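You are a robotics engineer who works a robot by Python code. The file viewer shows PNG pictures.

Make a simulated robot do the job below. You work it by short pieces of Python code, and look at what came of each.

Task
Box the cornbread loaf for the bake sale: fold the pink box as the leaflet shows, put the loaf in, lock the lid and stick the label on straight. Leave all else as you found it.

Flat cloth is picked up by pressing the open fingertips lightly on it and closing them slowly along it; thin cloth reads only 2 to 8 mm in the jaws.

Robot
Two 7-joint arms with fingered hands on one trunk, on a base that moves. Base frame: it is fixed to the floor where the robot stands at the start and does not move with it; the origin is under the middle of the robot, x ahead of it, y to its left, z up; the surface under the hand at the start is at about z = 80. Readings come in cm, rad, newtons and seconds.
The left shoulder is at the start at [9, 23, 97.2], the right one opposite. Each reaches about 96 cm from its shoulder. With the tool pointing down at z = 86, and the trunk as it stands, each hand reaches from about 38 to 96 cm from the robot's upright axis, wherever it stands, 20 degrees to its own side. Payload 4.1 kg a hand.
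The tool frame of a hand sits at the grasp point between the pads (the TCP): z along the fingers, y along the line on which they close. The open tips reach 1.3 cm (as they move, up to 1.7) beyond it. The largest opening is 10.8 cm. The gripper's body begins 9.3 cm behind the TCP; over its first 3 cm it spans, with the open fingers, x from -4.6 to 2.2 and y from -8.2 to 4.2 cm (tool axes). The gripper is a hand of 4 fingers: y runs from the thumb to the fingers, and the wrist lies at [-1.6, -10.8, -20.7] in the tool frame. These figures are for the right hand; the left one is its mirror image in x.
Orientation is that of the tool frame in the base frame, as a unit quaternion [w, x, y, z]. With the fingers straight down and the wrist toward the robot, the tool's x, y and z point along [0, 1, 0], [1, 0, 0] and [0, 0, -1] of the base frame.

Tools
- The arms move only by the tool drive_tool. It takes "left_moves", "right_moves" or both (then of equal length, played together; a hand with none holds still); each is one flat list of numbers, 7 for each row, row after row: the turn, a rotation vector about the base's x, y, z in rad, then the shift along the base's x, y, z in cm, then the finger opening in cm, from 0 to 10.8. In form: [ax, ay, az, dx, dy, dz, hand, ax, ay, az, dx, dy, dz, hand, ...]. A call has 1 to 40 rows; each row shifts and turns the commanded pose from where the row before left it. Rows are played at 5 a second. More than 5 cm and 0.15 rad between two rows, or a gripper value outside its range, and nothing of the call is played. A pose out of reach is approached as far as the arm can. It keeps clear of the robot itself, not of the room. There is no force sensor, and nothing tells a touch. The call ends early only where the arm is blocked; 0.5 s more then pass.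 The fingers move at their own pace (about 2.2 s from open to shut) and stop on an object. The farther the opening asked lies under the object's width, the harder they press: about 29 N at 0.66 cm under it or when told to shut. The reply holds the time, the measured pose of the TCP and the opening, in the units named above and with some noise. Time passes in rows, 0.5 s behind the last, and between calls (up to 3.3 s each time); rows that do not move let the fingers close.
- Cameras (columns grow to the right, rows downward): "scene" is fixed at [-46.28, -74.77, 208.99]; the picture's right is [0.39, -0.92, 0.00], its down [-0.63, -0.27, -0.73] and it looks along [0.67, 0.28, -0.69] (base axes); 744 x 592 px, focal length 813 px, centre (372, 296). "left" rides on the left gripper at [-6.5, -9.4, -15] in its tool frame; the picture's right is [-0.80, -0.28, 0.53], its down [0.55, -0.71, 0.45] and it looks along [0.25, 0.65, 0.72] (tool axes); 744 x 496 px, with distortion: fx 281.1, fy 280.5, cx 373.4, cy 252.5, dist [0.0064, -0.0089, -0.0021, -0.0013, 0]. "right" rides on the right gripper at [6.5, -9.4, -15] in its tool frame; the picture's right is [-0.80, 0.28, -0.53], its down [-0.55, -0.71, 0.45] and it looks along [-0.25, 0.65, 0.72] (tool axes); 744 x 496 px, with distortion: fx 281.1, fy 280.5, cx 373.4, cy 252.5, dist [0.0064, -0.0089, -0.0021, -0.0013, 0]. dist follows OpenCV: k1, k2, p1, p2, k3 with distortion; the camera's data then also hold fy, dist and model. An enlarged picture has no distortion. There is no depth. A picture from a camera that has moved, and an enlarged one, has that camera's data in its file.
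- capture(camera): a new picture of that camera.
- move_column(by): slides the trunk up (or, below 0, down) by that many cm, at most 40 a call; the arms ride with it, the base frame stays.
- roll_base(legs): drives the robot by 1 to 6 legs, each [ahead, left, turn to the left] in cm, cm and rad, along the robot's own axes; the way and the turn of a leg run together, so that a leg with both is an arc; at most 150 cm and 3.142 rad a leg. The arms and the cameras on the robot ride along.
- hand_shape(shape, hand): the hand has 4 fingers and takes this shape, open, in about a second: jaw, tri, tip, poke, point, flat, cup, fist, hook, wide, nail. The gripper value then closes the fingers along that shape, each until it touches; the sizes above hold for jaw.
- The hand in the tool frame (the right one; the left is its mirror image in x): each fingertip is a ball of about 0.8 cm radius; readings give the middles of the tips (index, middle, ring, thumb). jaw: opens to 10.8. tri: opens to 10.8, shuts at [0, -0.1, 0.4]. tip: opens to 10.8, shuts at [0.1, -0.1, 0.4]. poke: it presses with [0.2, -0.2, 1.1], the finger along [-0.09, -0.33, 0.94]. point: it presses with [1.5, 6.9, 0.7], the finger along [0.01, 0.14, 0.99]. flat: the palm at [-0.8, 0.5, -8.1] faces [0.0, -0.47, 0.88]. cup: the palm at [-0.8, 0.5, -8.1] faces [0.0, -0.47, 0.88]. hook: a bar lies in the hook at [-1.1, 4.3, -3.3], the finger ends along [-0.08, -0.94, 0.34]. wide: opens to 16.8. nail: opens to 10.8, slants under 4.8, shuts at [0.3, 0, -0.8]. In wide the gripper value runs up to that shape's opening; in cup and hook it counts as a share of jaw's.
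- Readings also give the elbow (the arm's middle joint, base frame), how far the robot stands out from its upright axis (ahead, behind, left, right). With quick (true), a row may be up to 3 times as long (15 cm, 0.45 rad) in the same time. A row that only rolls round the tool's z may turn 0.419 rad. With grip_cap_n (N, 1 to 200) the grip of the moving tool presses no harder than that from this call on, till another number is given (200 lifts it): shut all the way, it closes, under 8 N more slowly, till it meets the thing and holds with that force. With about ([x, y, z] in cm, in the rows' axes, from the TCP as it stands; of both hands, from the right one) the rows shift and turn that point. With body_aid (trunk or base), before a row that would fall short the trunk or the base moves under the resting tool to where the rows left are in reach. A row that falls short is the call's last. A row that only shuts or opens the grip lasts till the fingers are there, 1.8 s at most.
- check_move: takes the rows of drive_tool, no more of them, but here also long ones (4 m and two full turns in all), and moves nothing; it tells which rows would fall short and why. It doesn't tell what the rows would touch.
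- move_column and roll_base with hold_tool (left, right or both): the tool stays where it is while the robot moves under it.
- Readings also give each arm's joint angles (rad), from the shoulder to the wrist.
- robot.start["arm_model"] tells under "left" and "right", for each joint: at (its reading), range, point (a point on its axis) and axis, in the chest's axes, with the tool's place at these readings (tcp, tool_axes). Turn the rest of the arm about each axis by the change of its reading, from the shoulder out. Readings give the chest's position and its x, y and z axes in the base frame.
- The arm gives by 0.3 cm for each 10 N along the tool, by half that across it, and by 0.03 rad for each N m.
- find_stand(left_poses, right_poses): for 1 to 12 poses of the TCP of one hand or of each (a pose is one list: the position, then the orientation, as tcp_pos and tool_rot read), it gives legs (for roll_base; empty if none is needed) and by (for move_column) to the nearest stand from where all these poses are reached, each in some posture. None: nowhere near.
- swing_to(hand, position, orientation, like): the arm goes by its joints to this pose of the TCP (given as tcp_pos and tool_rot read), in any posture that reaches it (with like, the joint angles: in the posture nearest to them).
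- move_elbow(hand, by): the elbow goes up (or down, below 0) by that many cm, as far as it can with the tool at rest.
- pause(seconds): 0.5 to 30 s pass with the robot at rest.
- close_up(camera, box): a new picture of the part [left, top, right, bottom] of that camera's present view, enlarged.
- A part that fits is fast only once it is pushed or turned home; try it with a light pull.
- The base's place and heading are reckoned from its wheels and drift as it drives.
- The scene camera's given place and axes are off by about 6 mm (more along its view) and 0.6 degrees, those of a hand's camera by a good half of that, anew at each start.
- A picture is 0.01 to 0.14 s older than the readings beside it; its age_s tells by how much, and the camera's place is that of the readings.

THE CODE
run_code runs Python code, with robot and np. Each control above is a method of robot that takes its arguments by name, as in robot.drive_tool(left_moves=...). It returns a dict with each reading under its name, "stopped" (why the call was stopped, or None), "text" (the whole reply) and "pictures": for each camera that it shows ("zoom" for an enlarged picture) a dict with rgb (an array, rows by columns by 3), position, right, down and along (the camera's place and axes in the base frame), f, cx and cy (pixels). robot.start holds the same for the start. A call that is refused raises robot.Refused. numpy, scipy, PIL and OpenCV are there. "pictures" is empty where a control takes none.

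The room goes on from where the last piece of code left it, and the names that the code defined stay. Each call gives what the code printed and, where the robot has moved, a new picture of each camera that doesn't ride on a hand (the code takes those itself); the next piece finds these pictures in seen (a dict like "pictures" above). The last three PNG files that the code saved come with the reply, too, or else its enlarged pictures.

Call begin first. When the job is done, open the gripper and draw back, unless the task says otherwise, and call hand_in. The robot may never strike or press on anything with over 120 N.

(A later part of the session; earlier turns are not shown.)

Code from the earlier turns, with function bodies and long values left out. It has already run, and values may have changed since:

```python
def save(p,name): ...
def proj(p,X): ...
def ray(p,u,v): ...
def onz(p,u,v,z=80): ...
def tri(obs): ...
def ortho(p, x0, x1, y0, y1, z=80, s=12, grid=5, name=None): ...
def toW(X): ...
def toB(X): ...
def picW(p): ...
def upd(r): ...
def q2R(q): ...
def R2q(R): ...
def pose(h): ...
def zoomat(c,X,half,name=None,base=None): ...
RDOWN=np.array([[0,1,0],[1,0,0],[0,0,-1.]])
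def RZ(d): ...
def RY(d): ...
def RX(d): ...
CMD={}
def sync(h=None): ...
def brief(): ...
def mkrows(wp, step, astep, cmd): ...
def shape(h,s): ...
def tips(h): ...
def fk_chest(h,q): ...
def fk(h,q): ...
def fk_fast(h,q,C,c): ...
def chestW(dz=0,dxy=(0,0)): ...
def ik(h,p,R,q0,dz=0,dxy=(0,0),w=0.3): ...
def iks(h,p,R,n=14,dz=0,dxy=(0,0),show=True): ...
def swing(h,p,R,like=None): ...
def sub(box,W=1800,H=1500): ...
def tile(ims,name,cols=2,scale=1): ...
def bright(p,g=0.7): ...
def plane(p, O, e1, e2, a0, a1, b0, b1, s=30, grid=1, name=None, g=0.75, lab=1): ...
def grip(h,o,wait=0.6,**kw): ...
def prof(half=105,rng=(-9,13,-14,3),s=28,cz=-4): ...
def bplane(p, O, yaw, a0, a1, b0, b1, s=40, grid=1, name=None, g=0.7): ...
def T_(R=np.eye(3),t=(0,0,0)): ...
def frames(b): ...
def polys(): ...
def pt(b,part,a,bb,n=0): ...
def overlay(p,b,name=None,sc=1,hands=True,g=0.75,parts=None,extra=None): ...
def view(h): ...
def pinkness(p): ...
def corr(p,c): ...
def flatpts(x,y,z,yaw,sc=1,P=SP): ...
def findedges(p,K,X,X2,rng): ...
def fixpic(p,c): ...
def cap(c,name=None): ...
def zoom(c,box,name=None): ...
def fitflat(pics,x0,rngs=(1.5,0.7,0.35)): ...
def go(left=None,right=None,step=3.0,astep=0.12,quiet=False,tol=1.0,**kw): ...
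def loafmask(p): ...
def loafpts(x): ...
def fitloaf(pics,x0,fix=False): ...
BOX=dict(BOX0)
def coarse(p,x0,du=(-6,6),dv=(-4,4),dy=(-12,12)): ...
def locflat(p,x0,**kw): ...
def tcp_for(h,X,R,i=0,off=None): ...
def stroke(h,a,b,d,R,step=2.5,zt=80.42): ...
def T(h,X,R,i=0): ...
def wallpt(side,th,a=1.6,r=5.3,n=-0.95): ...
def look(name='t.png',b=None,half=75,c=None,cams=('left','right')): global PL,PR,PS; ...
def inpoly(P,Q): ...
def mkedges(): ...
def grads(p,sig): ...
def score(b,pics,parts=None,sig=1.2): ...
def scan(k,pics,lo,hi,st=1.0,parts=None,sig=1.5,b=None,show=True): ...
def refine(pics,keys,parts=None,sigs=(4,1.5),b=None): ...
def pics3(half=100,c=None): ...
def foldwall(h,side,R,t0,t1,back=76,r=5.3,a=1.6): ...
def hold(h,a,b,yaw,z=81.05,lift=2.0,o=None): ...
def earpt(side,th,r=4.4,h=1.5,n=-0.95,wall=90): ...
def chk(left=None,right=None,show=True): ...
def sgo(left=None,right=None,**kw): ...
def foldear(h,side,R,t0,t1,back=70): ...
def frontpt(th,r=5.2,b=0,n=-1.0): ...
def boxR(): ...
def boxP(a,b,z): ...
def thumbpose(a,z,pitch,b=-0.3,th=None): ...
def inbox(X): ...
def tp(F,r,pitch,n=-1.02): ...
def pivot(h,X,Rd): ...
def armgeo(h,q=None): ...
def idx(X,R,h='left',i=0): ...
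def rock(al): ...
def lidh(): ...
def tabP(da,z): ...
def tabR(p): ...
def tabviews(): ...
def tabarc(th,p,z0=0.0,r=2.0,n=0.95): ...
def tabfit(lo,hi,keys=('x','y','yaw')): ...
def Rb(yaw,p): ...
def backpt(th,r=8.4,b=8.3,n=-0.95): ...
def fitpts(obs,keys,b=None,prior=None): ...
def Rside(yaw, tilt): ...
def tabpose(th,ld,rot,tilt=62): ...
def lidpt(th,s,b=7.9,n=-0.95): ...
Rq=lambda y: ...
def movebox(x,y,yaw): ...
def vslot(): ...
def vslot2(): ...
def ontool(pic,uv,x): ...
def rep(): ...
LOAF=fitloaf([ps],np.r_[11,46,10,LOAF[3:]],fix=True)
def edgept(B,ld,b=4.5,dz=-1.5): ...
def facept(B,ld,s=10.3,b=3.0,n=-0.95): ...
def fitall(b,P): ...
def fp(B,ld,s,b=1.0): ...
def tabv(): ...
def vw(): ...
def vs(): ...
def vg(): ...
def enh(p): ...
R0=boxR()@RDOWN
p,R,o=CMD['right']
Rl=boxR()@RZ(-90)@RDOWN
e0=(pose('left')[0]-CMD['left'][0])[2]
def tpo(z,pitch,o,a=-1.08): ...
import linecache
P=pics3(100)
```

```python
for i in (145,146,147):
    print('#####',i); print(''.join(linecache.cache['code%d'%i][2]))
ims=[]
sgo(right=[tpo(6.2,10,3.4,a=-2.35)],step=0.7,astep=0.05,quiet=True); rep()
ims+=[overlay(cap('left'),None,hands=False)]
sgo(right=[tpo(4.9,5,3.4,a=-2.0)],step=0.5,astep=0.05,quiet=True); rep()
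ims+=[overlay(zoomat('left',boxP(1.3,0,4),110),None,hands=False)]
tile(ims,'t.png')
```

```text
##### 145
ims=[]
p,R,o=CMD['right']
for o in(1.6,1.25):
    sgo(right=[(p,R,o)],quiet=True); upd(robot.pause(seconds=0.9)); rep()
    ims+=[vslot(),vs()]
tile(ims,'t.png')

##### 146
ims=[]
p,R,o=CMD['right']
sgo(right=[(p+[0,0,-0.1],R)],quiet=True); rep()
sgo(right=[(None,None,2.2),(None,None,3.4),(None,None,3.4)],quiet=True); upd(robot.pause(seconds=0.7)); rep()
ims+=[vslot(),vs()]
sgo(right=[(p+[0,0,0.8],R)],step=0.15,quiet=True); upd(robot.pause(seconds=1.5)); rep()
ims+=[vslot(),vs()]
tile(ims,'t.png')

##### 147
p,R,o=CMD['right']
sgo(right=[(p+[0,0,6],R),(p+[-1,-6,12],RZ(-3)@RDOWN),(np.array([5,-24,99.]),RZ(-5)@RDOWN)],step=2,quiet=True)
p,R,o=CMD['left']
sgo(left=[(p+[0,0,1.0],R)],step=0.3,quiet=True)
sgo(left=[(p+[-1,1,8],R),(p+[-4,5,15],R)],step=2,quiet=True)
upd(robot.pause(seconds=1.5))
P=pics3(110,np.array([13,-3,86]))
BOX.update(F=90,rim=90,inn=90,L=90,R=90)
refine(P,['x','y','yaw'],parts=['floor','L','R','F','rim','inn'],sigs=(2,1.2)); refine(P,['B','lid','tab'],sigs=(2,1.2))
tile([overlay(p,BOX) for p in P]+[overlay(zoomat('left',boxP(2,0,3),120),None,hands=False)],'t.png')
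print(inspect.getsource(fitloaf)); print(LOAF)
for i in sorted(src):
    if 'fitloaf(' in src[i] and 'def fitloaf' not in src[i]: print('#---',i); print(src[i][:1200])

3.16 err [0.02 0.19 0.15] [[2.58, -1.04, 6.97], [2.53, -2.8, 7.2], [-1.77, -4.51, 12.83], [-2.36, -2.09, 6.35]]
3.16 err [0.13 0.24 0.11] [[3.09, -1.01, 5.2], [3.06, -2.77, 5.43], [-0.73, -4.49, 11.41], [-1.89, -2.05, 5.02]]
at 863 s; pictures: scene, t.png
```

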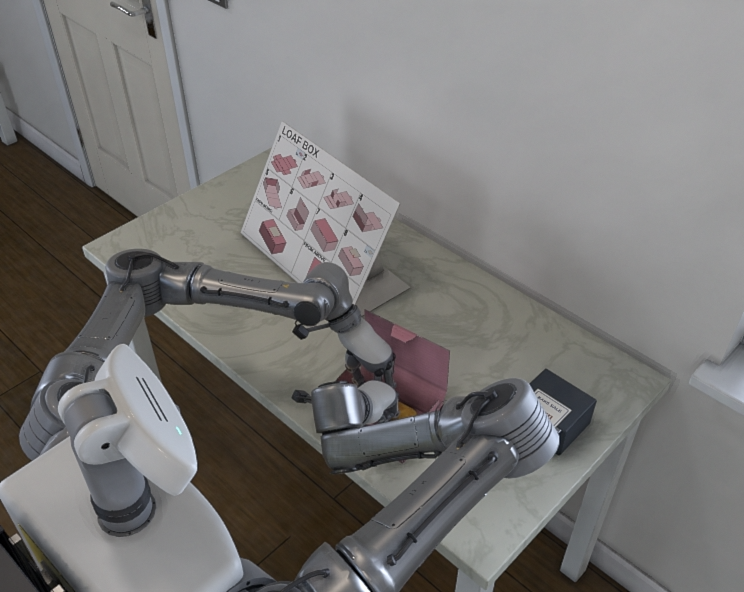

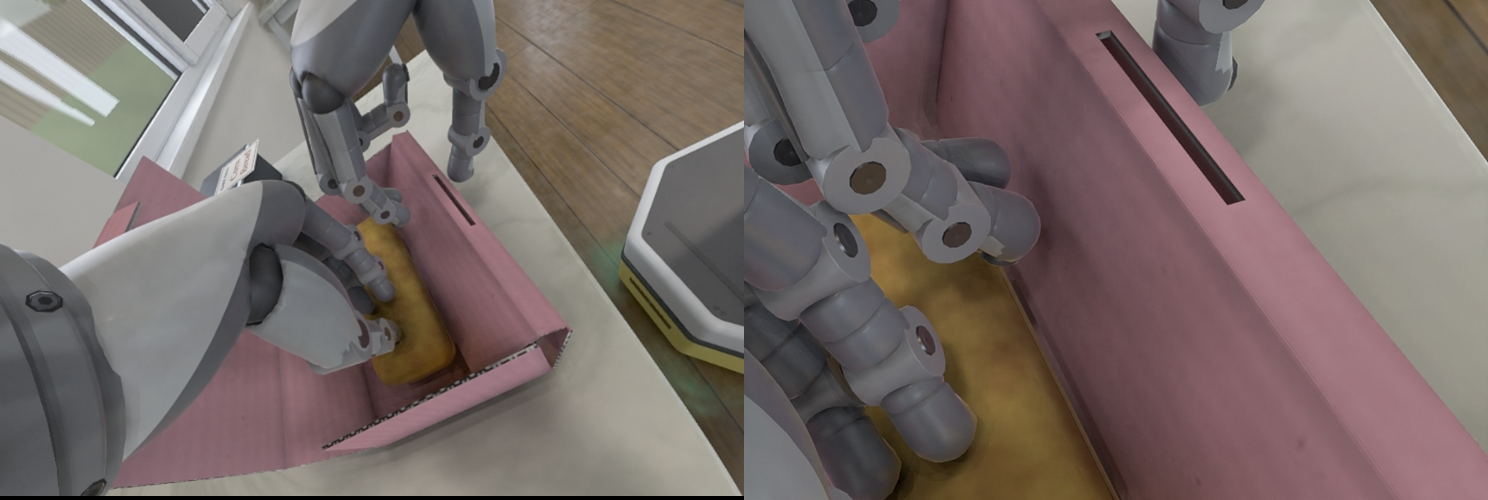

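```python
ims=[]
for z,pi,o,a_ in((4.8,4,2.9,-1.5),(4.6,3,2.5,-1.1)):
    sgo(right=[tpo(z,pi,o,a=a_)],step=2,astep=0.12,quiet=True); upd(robot.pause(seconds=0.5)); rep()
ims+=[vw(),vg()]
for z,pi,o,a_ in((3.9,1,2.5,-1.05),(3.5,0,2.0,-1.05)):
    sgo(right=[tpo(z,pi,o,a=a_)],step=2,astep=0.12,quiet=True); upd(robot.pause(seconds=0.5)); rep()
ims+=[vw(),vg()]
tile(ims,'t.png')
```

```text
2.9 err [-0.06  0.11  0.07] [[2.85, -1.07, 5.05], [2.86, -2.93, 4.98], [-0.44, -4.7, 11.26], [-1.71, -2.14, 4.74]]
2.71 err [0.15 0.14 0.06] [[3.04, -1.09, 4.79], [3.19, -2.91, 4.8], [0.08, -4.65, 11.02], [-1.11, -2.1, 4.61]]
2.36 err [0.17 0.14 0.26] [[2.99, -1.06, 4.2], [2.96, -2.88, 4.1], [0.32, -4.71, 10.88], [-0.8, -2.07, 4.11]]
1.61 err [0.08 0.1  0.23] [[2.37, -1.15, 3.56], [2.38, -2.93, 3.58], [0.1, -4.75, 10.49], [-0.82, -2.0, 3.7]]
at 868 s; pictures: scene, t.png
```

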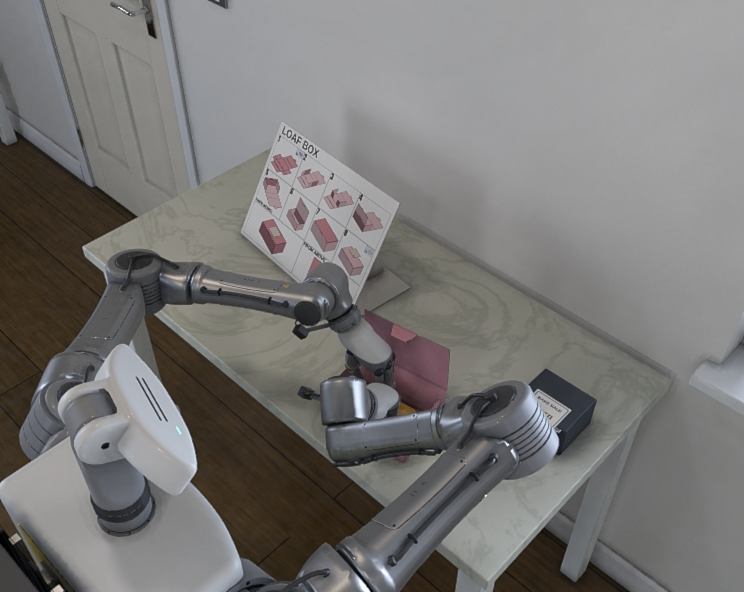

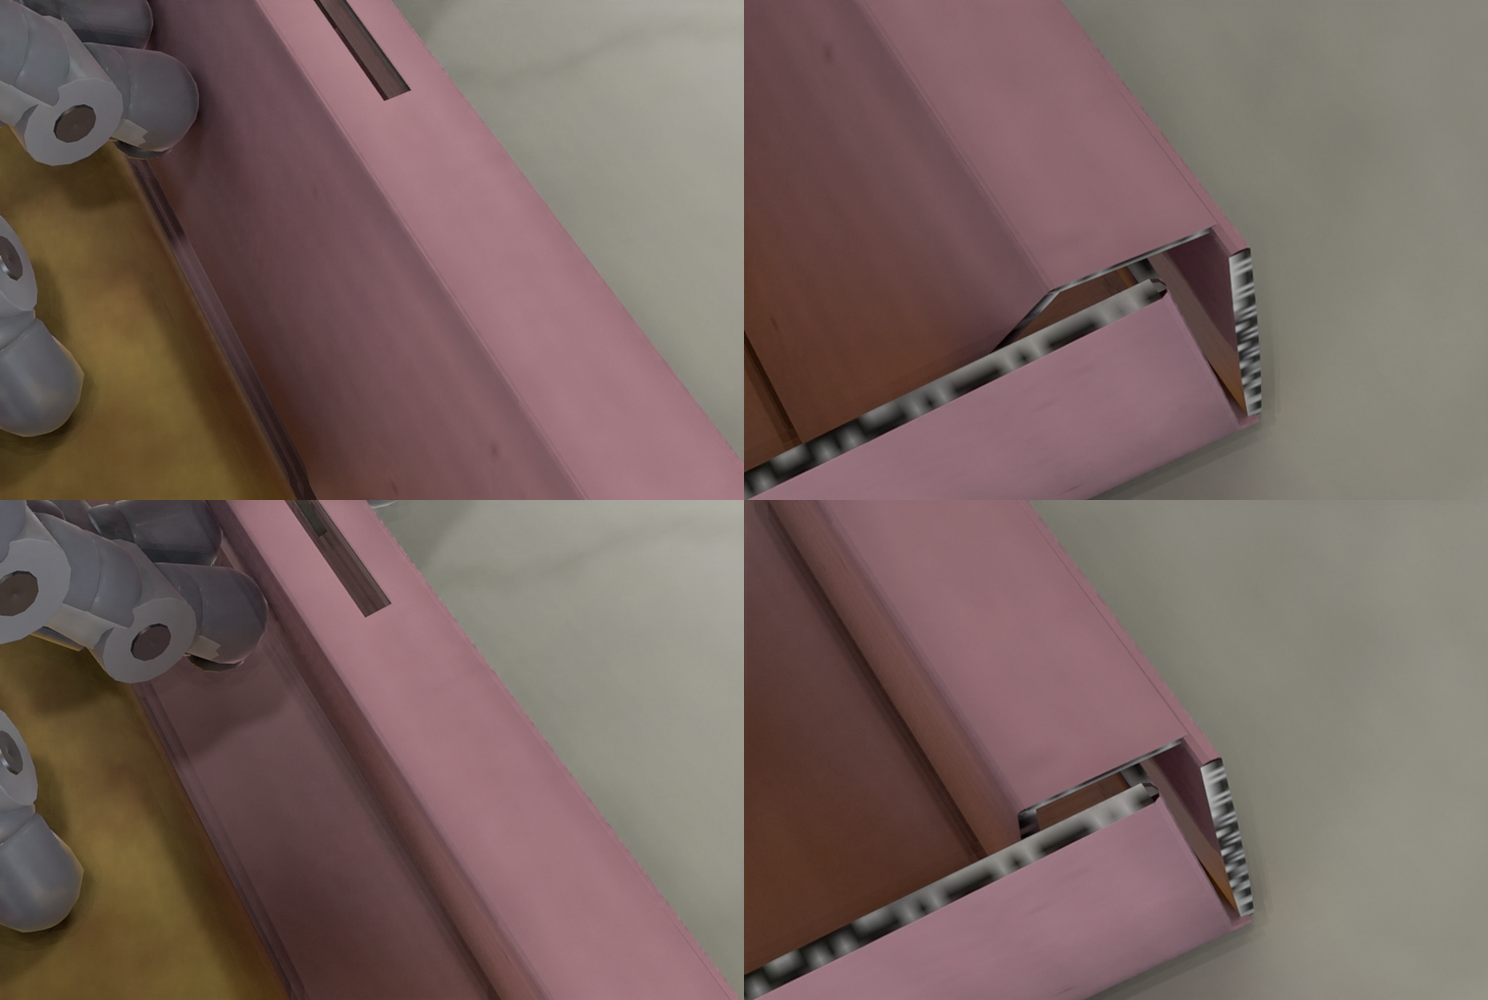

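```python
P=pics3(100,np.array([9,-3,86]))
bl=dict(BOX); bl.update(F=87,rim=85,inn=88)
refine([P[0]],['x','y','yaw'],b=bl,parts=['floor','L','R'],sigs=(2,1.2)); refine([P[0]],['F','rim'],b=bl,parts=['F','rim'],sigs=(2,1.2))
tile([overlay(P[0],bl),overlay(P[1],bl),vs(),overlay(zoomat('left',boxP(0,9.0,5.5),65),bl,hands=False)],'t.png')
rep(); print((pose('left')[0]-CMD['left'][0]).round(2))
```

```text
{'x': 5.46, 'y': -4.53, 'yaw': 9.63}
{'F': 87.82, 'rim': 92.53}
1.61 err [0.08 0.1  0.23] [[2.37, -1.15, 3.56], [2.38, -2.93, 3.58], [0.1, -4.75, 10.49], [-0.82, -2.0, 3.7]]
[-0.02 -0.33  0.11]
at 868 s; pictures: t.png
```

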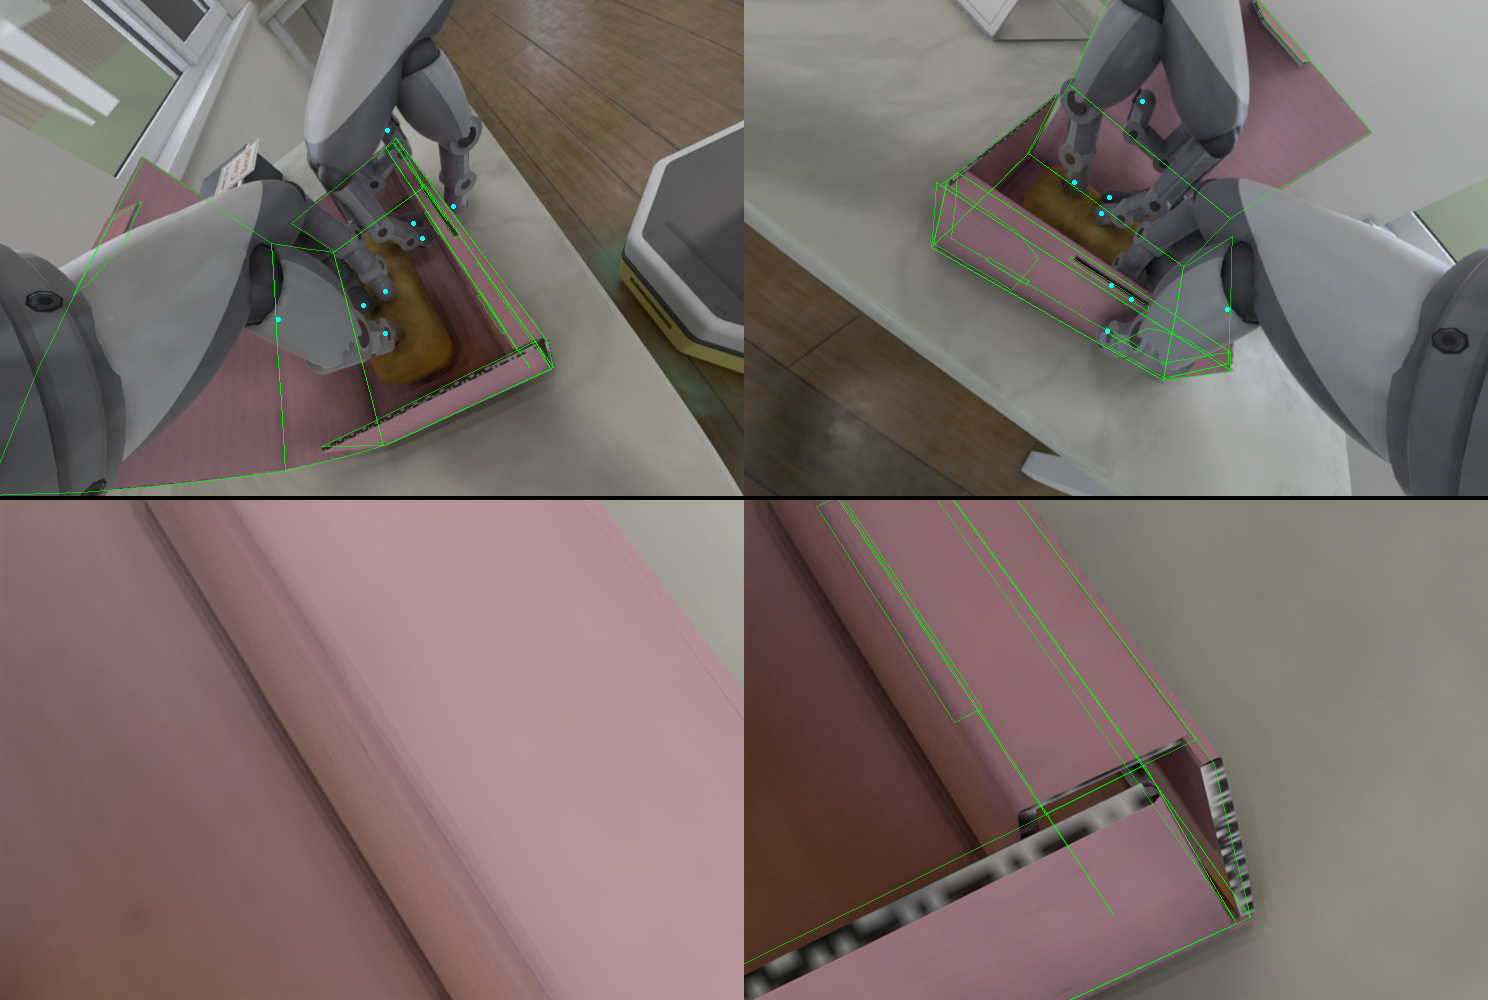

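```python
def vc(): return overlay(zoomat('left',boxP(0.3,9.3,6.0),40),None,hands=False)
ims=[vc()]
for a_ in(-0.92,-0.8,-0.68):
    sgo(right=[tpo(3.4,0,2.0,a=a_)],step=0.1,quiet=True); upd(robot.pause(seconds=0.5)); rep(); print('   L',(pose('left')[0]-CMD['left'][0]).round(2))
    ims.append(vc())
tile(ims,'t.png')
```

```text
1.82 err [0.15 0.05 0.15] [[2.56, -1.22, 3.38], [2.49, -2.96, 3.4], [0.38, -4.81, 9.93], [-0.85, -2.21, 3.46]]
   L [-0.06 -0.36  0.15]
1.82 err [0.23 0.04 0.05] [[2.76, -1.23, 3.28], [2.69, -2.98, 3.3], [0.58, -4.82, 9.83], [-0.72, -2.16, 3.43]]
   L [-0.07 -0.36  0.12]
1.82 err [0.12 0.02 0.05] [[2.77, -1.24, 3.27], [2.7, -2.98, 3.3], [0.61, -4.83, 9.83], [-0.71, -2.17, 3.44]]
   L [-0.03 -0.35  0.1 ]
at 872 s; pictures: scene, t.png
```

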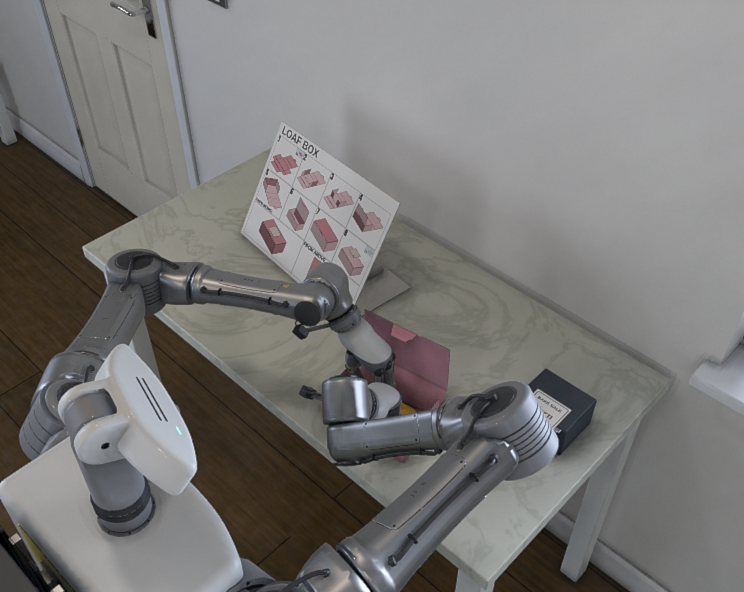

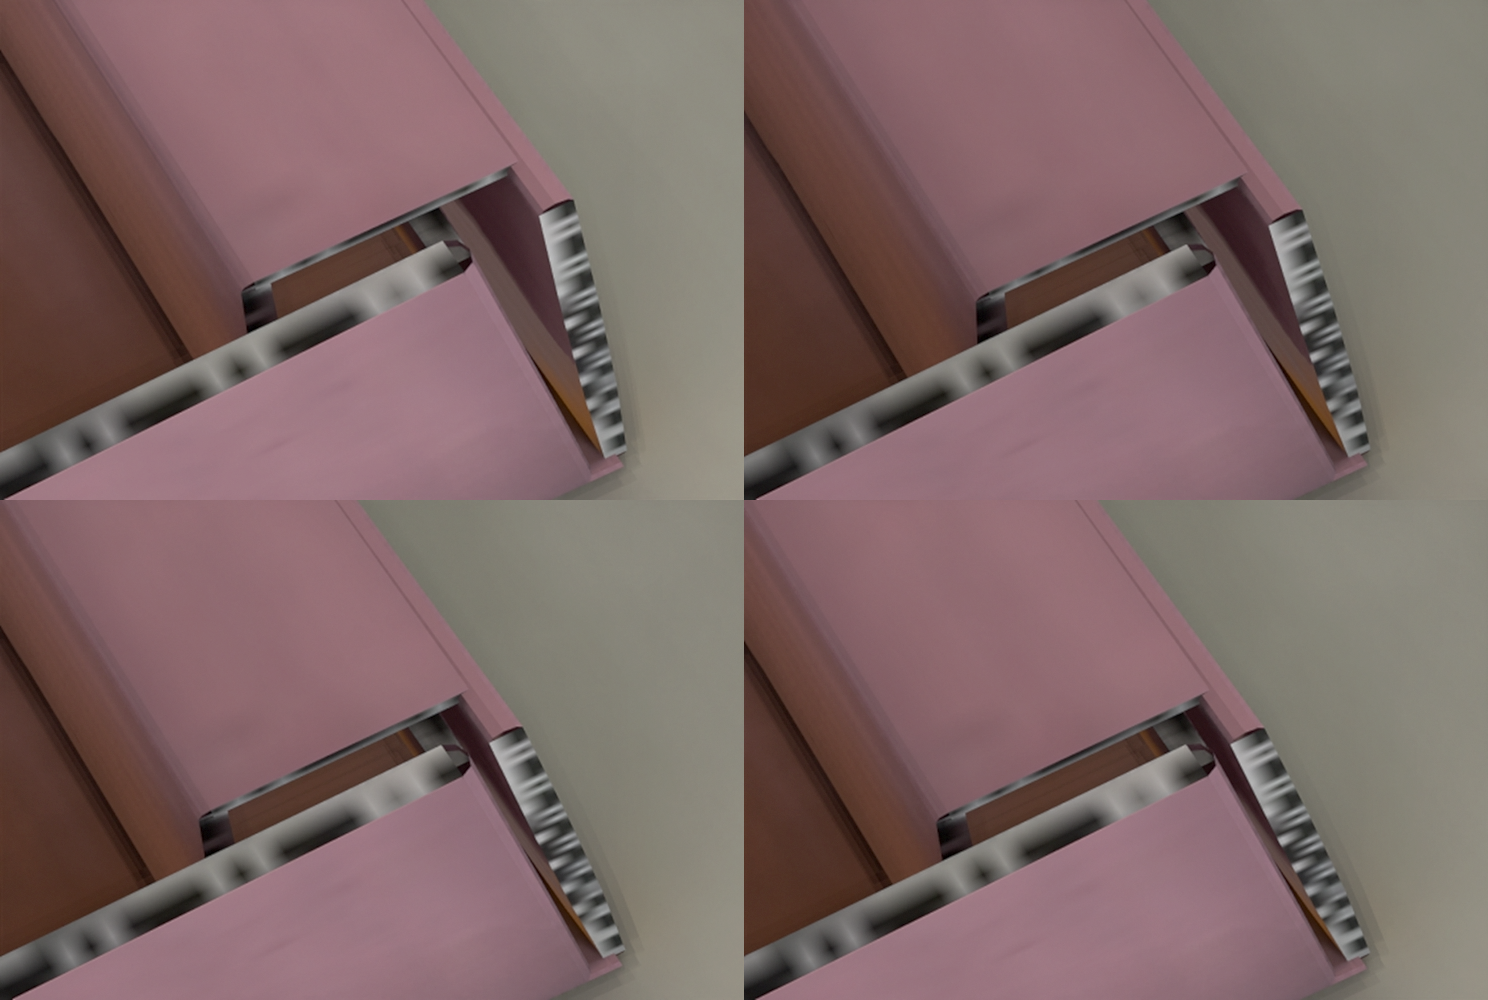

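```python
ims=[]
sgo(right=[tpo(2.8,0,2.0,a=-0.7)],step=0.2,quiet=True); upd(robot.pause(seconds=0.5)); rep()
ims+=[vc(),vw()]
p,R,o=CMD['right']
sgo(right=[(p,R,1.6)],quiet=True); upd(robot.pause(seconds=0.9)); rep()
ims+=[vc(),vw()]
tile(ims,'t.png')
```

```text
1.87 err [0.23 0.13 0.39] [[2.88, -1.15, 3.03], [2.71, -2.83, 3.18], [0.64, -4.76, 9.55], [-0.6, -2.07, 3.16]]
1.51 err [0.11 0.17 0.11] [[2.71, -1.07, 2.83], [2.62, -2.89, 2.8], [0.47, -4.66, 9.34], [-0.44, -1.96, 2.87]]
at 876 s; pictures: scene, t.png
```

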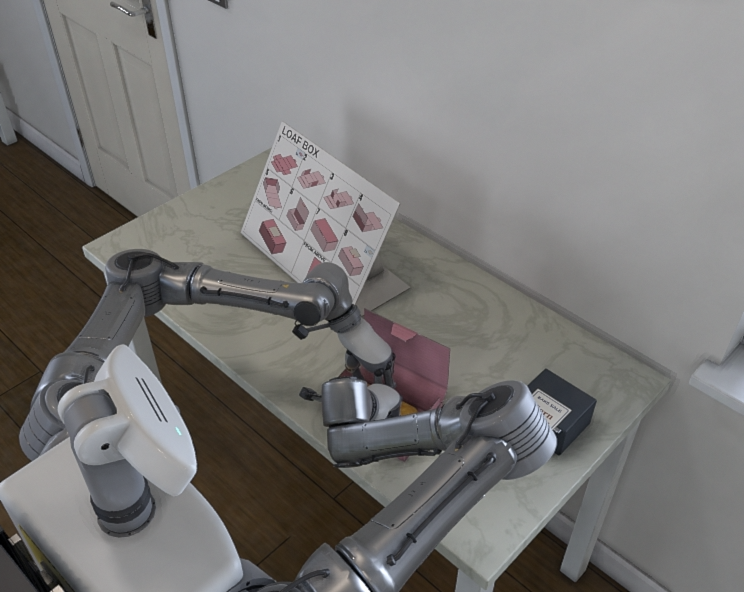

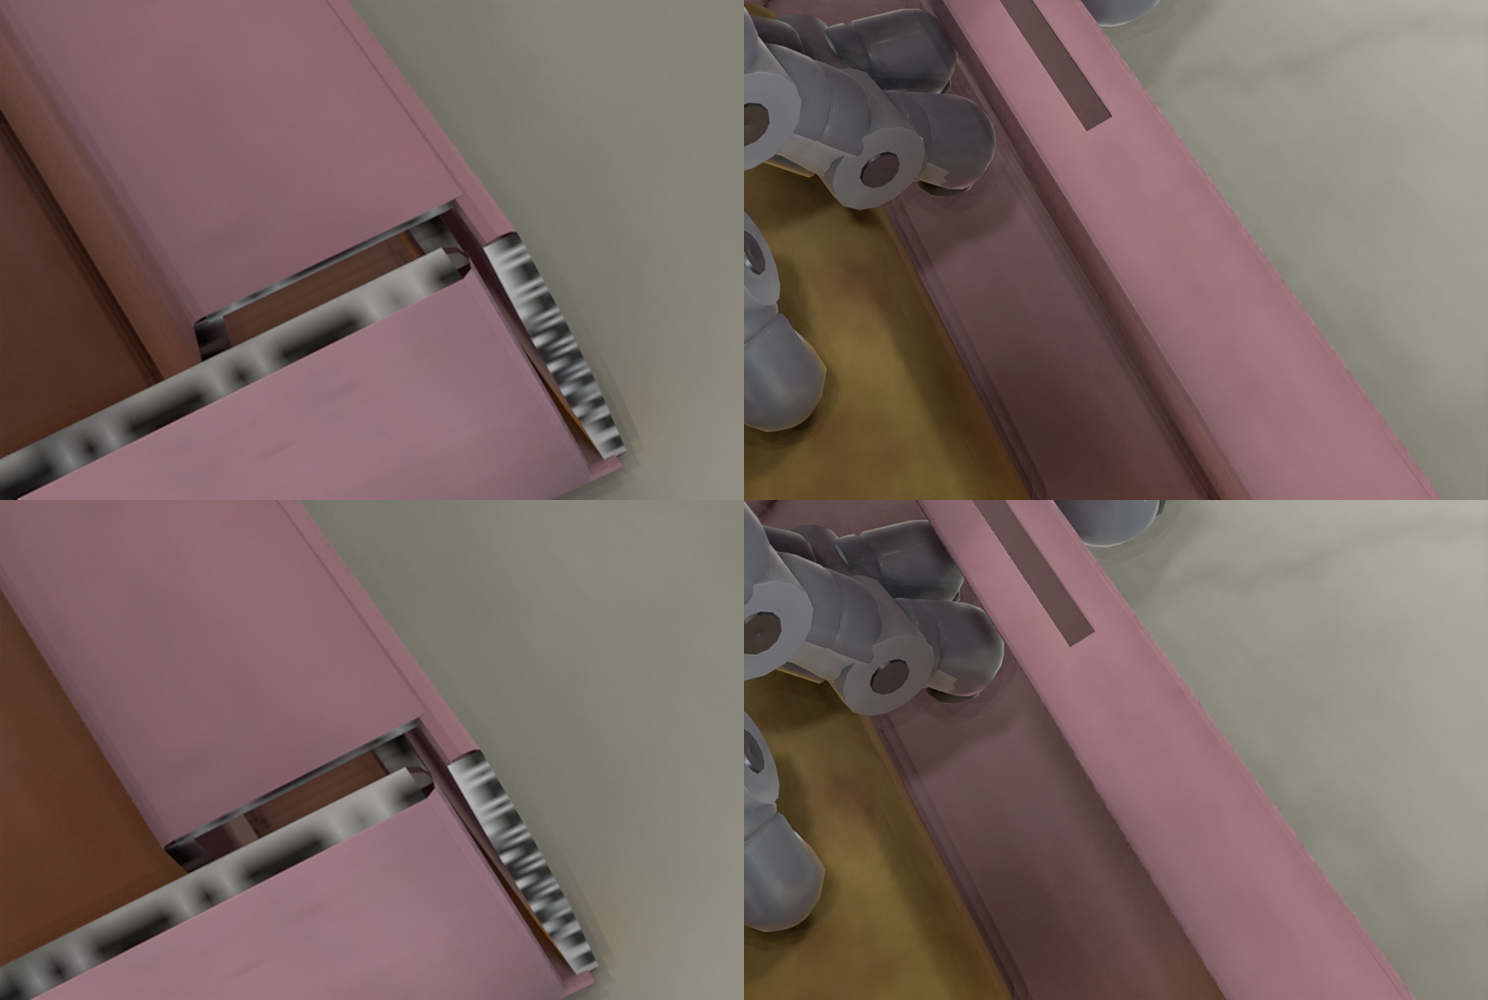

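```python
ims=[]
p,R,o=CMD['right']
sgo(right=[(p+boxR()@[-0.08,0,0],R,1.25)],quiet=True); upd(robot.pause(seconds=0.9)); rep()
ims+=[vc(),vw()]
p,R,o=CMD['right']
sgo(right=[(p+[0,0,-0.15],R)],quiet=True); upd(robot.pause(seconds=0.6)); rep()
ims+=[vc(),overlay(zoomat('right',boxP(0.6,6,4),80),None,hands=False)]
tile(ims,'t.png')
```

```text
1.22 err [0.23 0.28 0.22] [[2.41, -0.93, 2.93], [2.49, -2.89, 2.91], [0.63, -4.59, 10.13], [-0.22, -1.84, 3.01]]
1.3 err [ 0.1  -0.    0.16] [[2.38, -1.23, 2.66], [2.41, -2.99, 2.66], [0.54, -4.88, 9.91], [-0.4, -2.1, 2.8]]
at 879 s; pictures: scene, t.png
```

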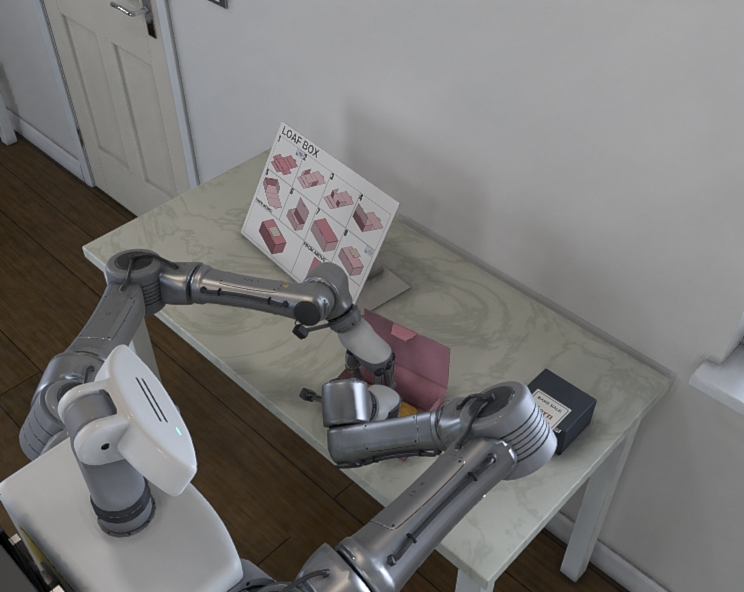

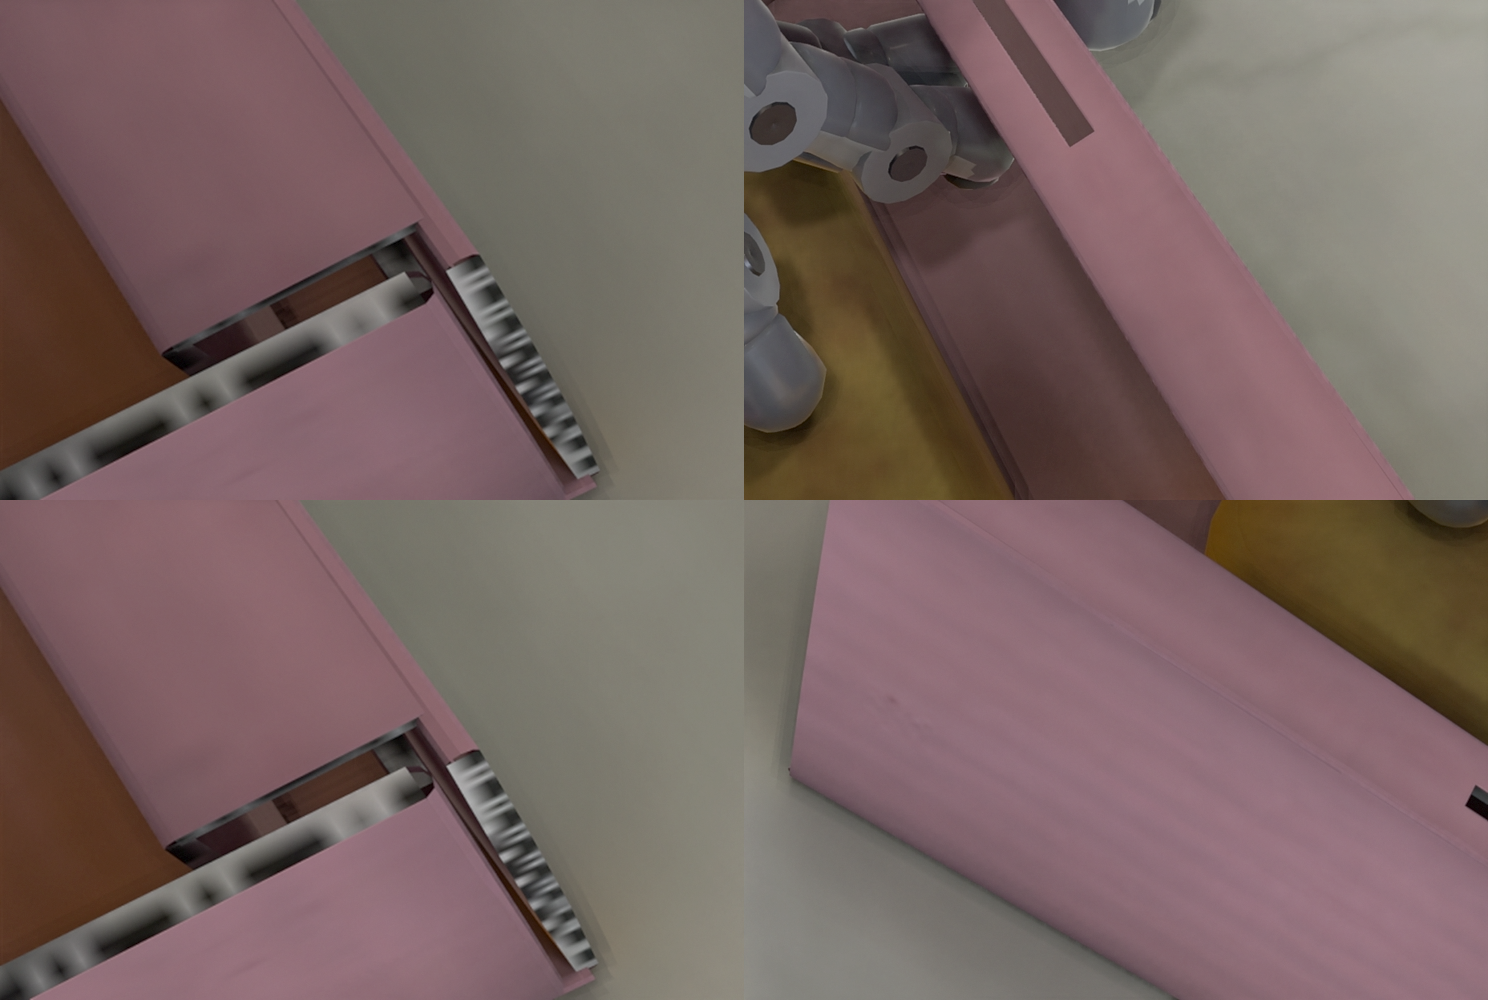

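```python
ims=[]
p,R,o=CMD['right']
sgo(right=[(p+[0,0,-0.15],R)],quiet=True); upd(robot.pause(seconds=0.6)); rep()
ims+=[vc()]
sgo(right=[(None,None,2.0),(None,None,2.8),(None,None,2.8)],quiet=True); upd(robot.pause(seconds=0.7)); rep()
ims+=[vc()]
sgo(right=[(p+[0,0,0.9],R)],step=0.15,quiet=True); upd(robot.pause(seconds=1.5)); rep()
ims+=[vc(),vw()]
tile(ims,'t.png')
```

```text
1.0 err [0.03 0.22 0.52] [[2.38, -1.0, 2.75], [2.38, -2.76, 2.88], [0.23, -4.58, 9.68], [-0.54, -1.93, 2.94]]
2.62 err [-0.01  0.15  0.42] [[3.28, -1.04, 2.82], [3.2, -2.89, 2.69], [0.16, -4.69, 9.16], [-1.29, -2.12, 2.83]]
2.46 err [ 0.08 -0.03  0.13] [[3.17, -1.19, 3.44], [3.26, -3.08, 3.42], [0.31, -4.91, 9.82], [-1.22, -2.3, 3.61]]
at 887 s; pictures: scene, t.png
```

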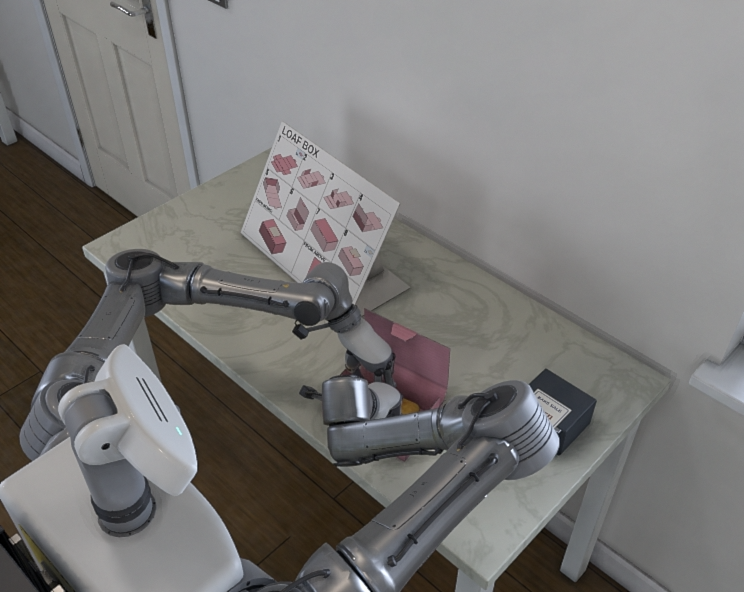

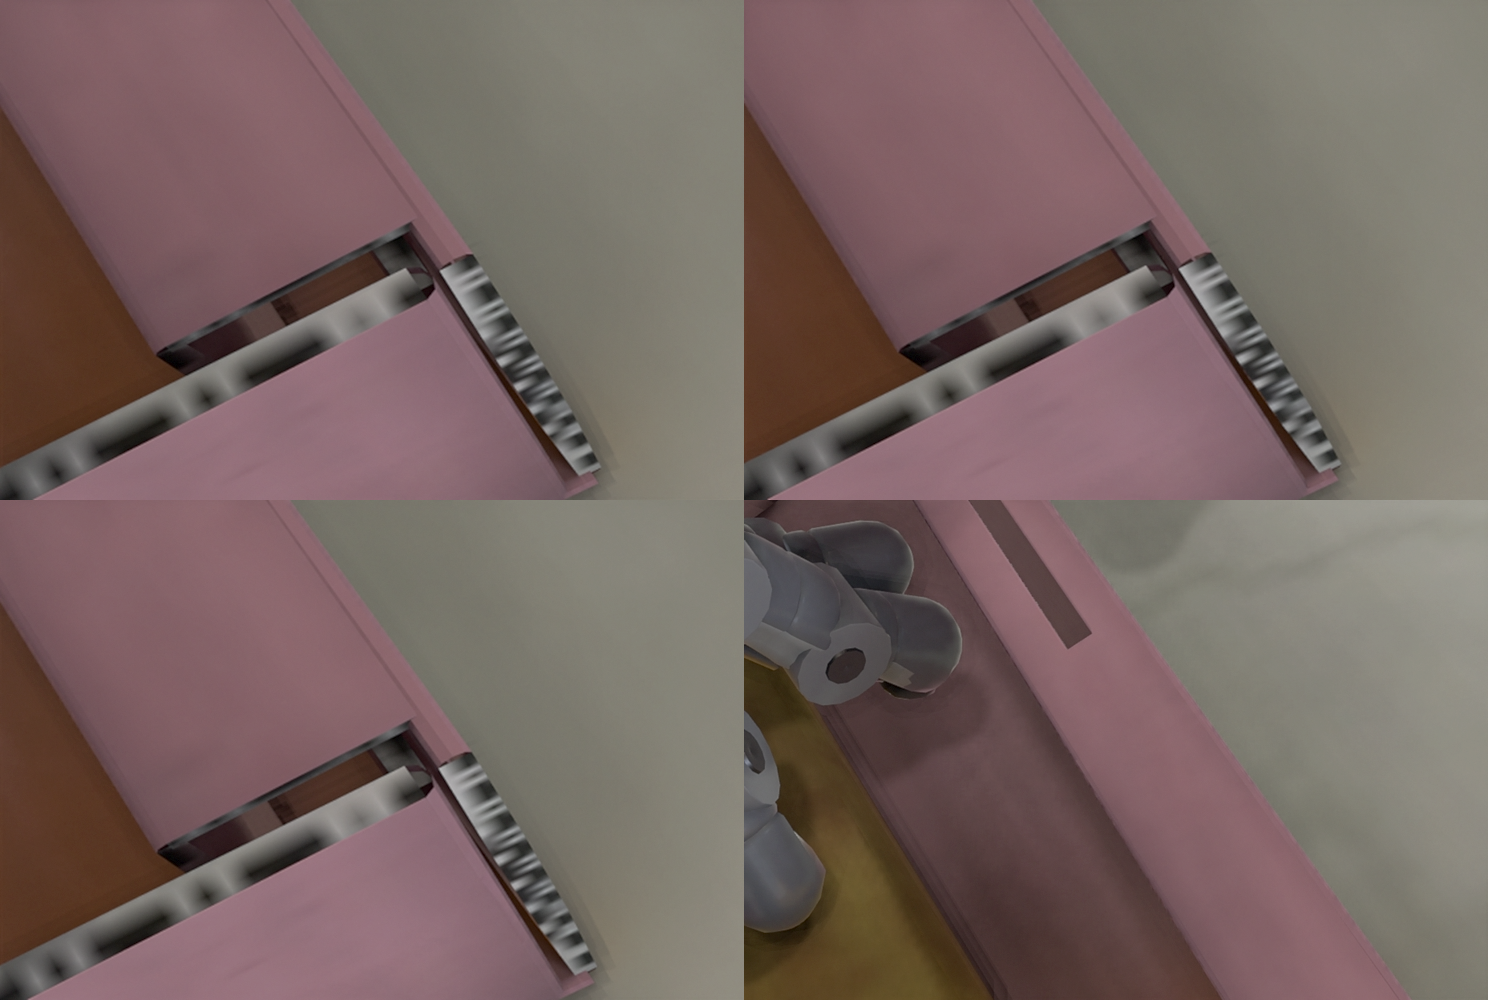

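```python
p,R,o=CMD['right']
sgo(right=[(p+[0,0,5.5],R),(boxP(0,-11,14),boxR()@RZ(35)@RY(-10)@RDOWN),(boxP(5,-19,12),boxR()@RZ(80)@RY(-10)@RDOWN),(boxP(7.1,-18.5,7),boxR()@RZ(90)@RY(-5)@RDOWN)],step=1.5,quiet=True)
p,R,o=CMD['left']
sgo(left=[(p+[0,0,0.8],R)],step=0.3,quiet=True)
sgo(left=[(boxP(7.3,5.5,9.5),R),(boxP(7.3,12,11),R),(boxP(9,17.5,11),boxR()@RZ(-90)@RY(8)@RDOWN)],step=1.5,quiet=True)
upd(robot.pause(seconds=1.0))
P=pics3(100,np.array([12,-3,88]))
BOX.update(F=90,rim=90,inn=90)
refine(P,['x','y','yaw'],parts=['floor','L','R','F','rim'],sigs=(3,1.2)); refine(P,['F','L','R'],parts=['F','rim','L','R'],sigs=(2,1.2)); refine(P,['B','lid','tab'],sigs=(3,1.2))
tile([overlay(p,BOX) for p in P]+[overlay(zoomat('left',boxP(1.3,0,1.5),80),None,hands=False,g=0.6)],'t.png')
```

```text
{'x': 5.93, 'y': -4.66, 'yaw': 9.93}
{'F': 90.76, 'L': 91.12, 'R': 91.73}
{'B': 63.8, 'lid': 29.67, 'tab': 88.54}
at 896 s; pictures: scene, t.png
```

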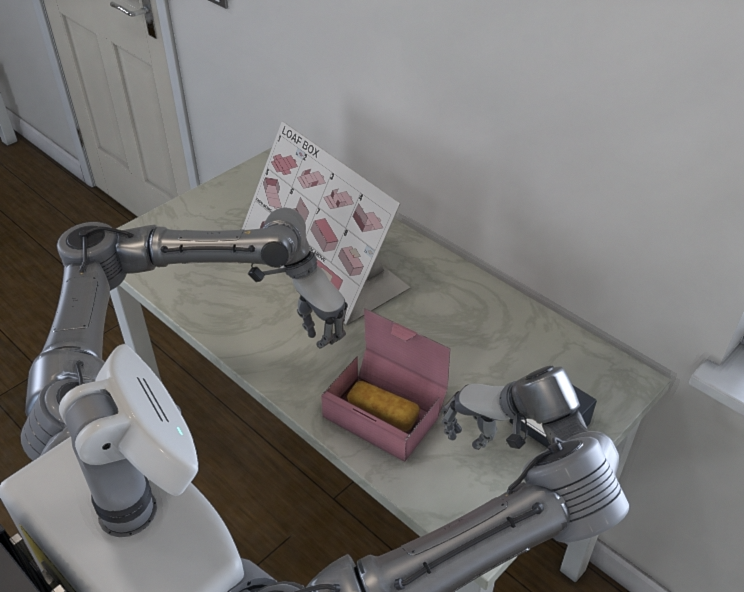

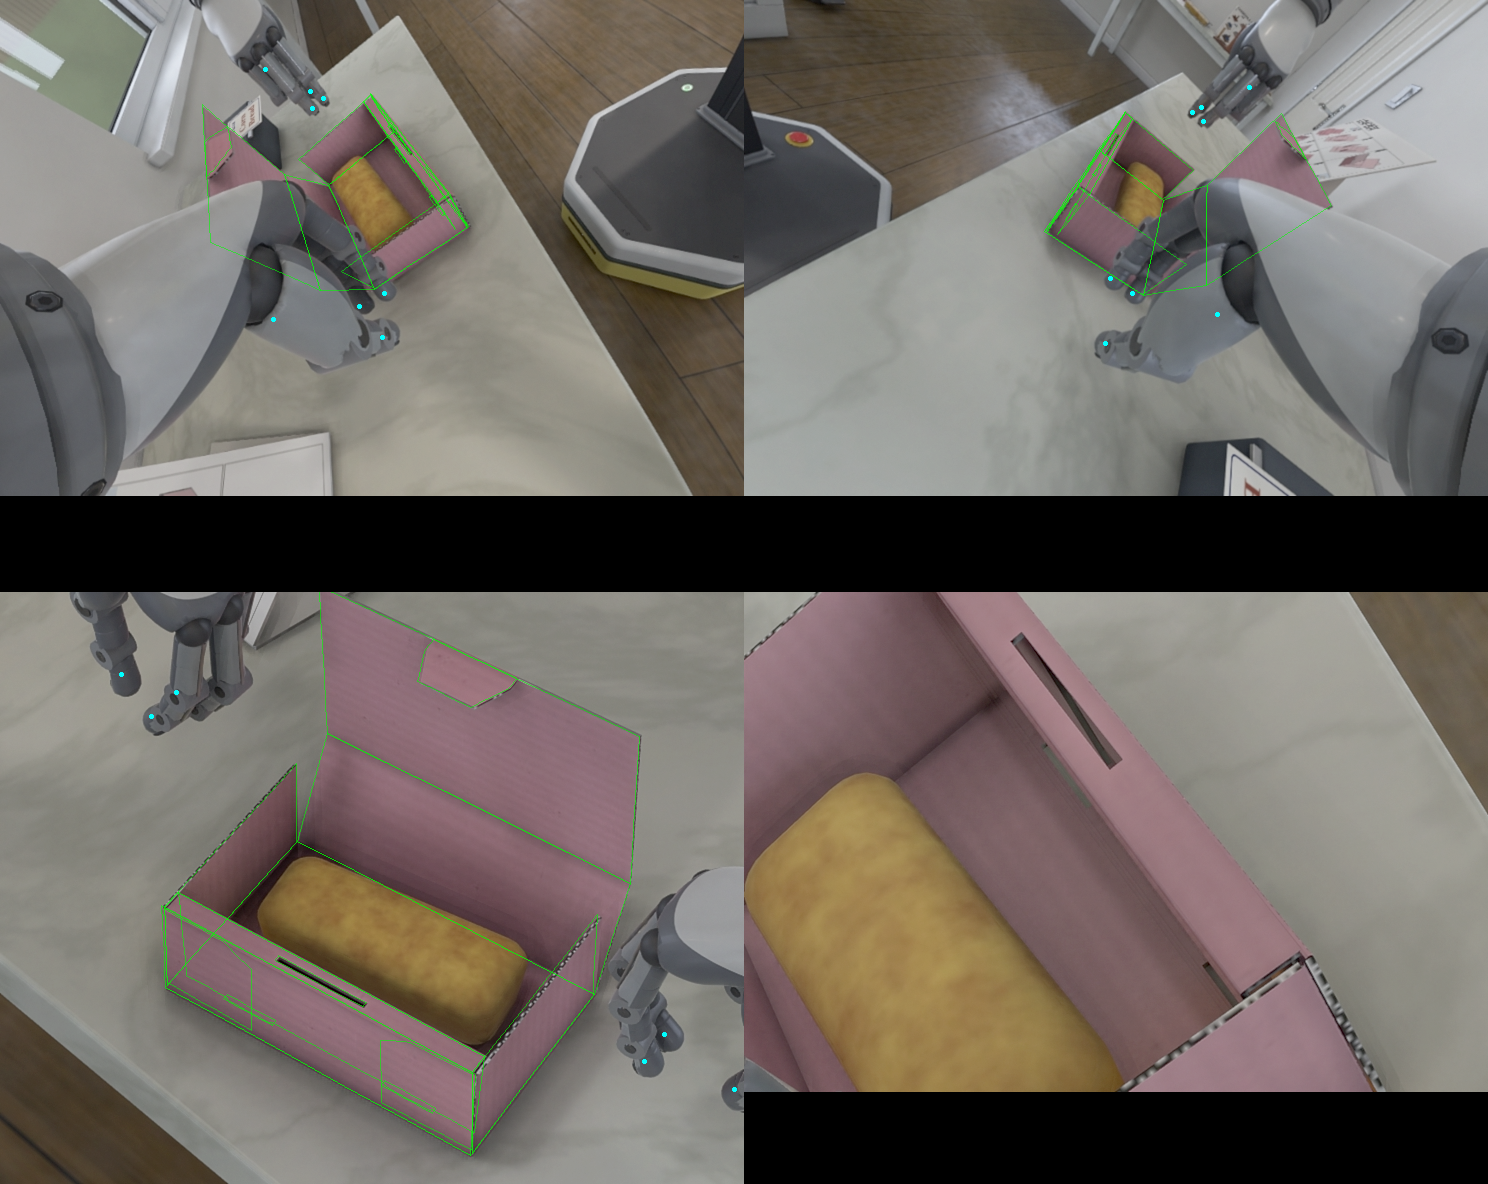

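```python
LF=fitloaf([P[2]],np.r_[boxP(7.35,0,0)[:2],BOX['yaw'],LOAF[3:]],fix=True); Lc=inbox([LF[0],LF[1],80]); print(Lc.round(2),LF[2]-BOX['yaw'])
sgo(left=[(boxP(4,16,13),boxR()@RZ(-50)@RDOWN)],quiet=True)
shape('left','jaw'); grip('left',5.0,wait=1.0,grip_cap_n=8)
R0=boxR()@RDOWN
sgo(left=[(boxP(2,10,11),R0),(boxP(4.3,4,9.3),R0,5.0),(boxP(6.0,1.5,7.8),R0,5.6),(boxP(7.0,-0.2,6.3),R0,6.2),(None,None,6.2)],step=1.2,quiet=True)
print(inbox(tips('left')).round(2).tolist())
P=pics3(100,np.array([12,-3,87]))
tile([overlay(p,BOX) for p in P],'t.png')
```

```text
[13.6  -2.97 13.83] 0.122
[ 7.85  0.35 -0.15] 3.900944830629525
left jaw 10.47 [[-0.83, 5.8, 0.51], [0.8, 5.86, 0.51], [2.73, 5.31, 0.24], [0.66, -5.87, 0.17]]
left open 5.01 [[-0.86, 3.25, 0.34], [0.98, 3.16, 0.34], [2.69, 3.29, 0.12], [0.27, -3.25, 0.27]]
[[10.96, -1.46, 6.18], [10.89, 0.31, 6.09], [10.96, 2.09, 6.54], [3.14, -0.17, 6.26]]
at 907 s; pictures: scene, t.png
```

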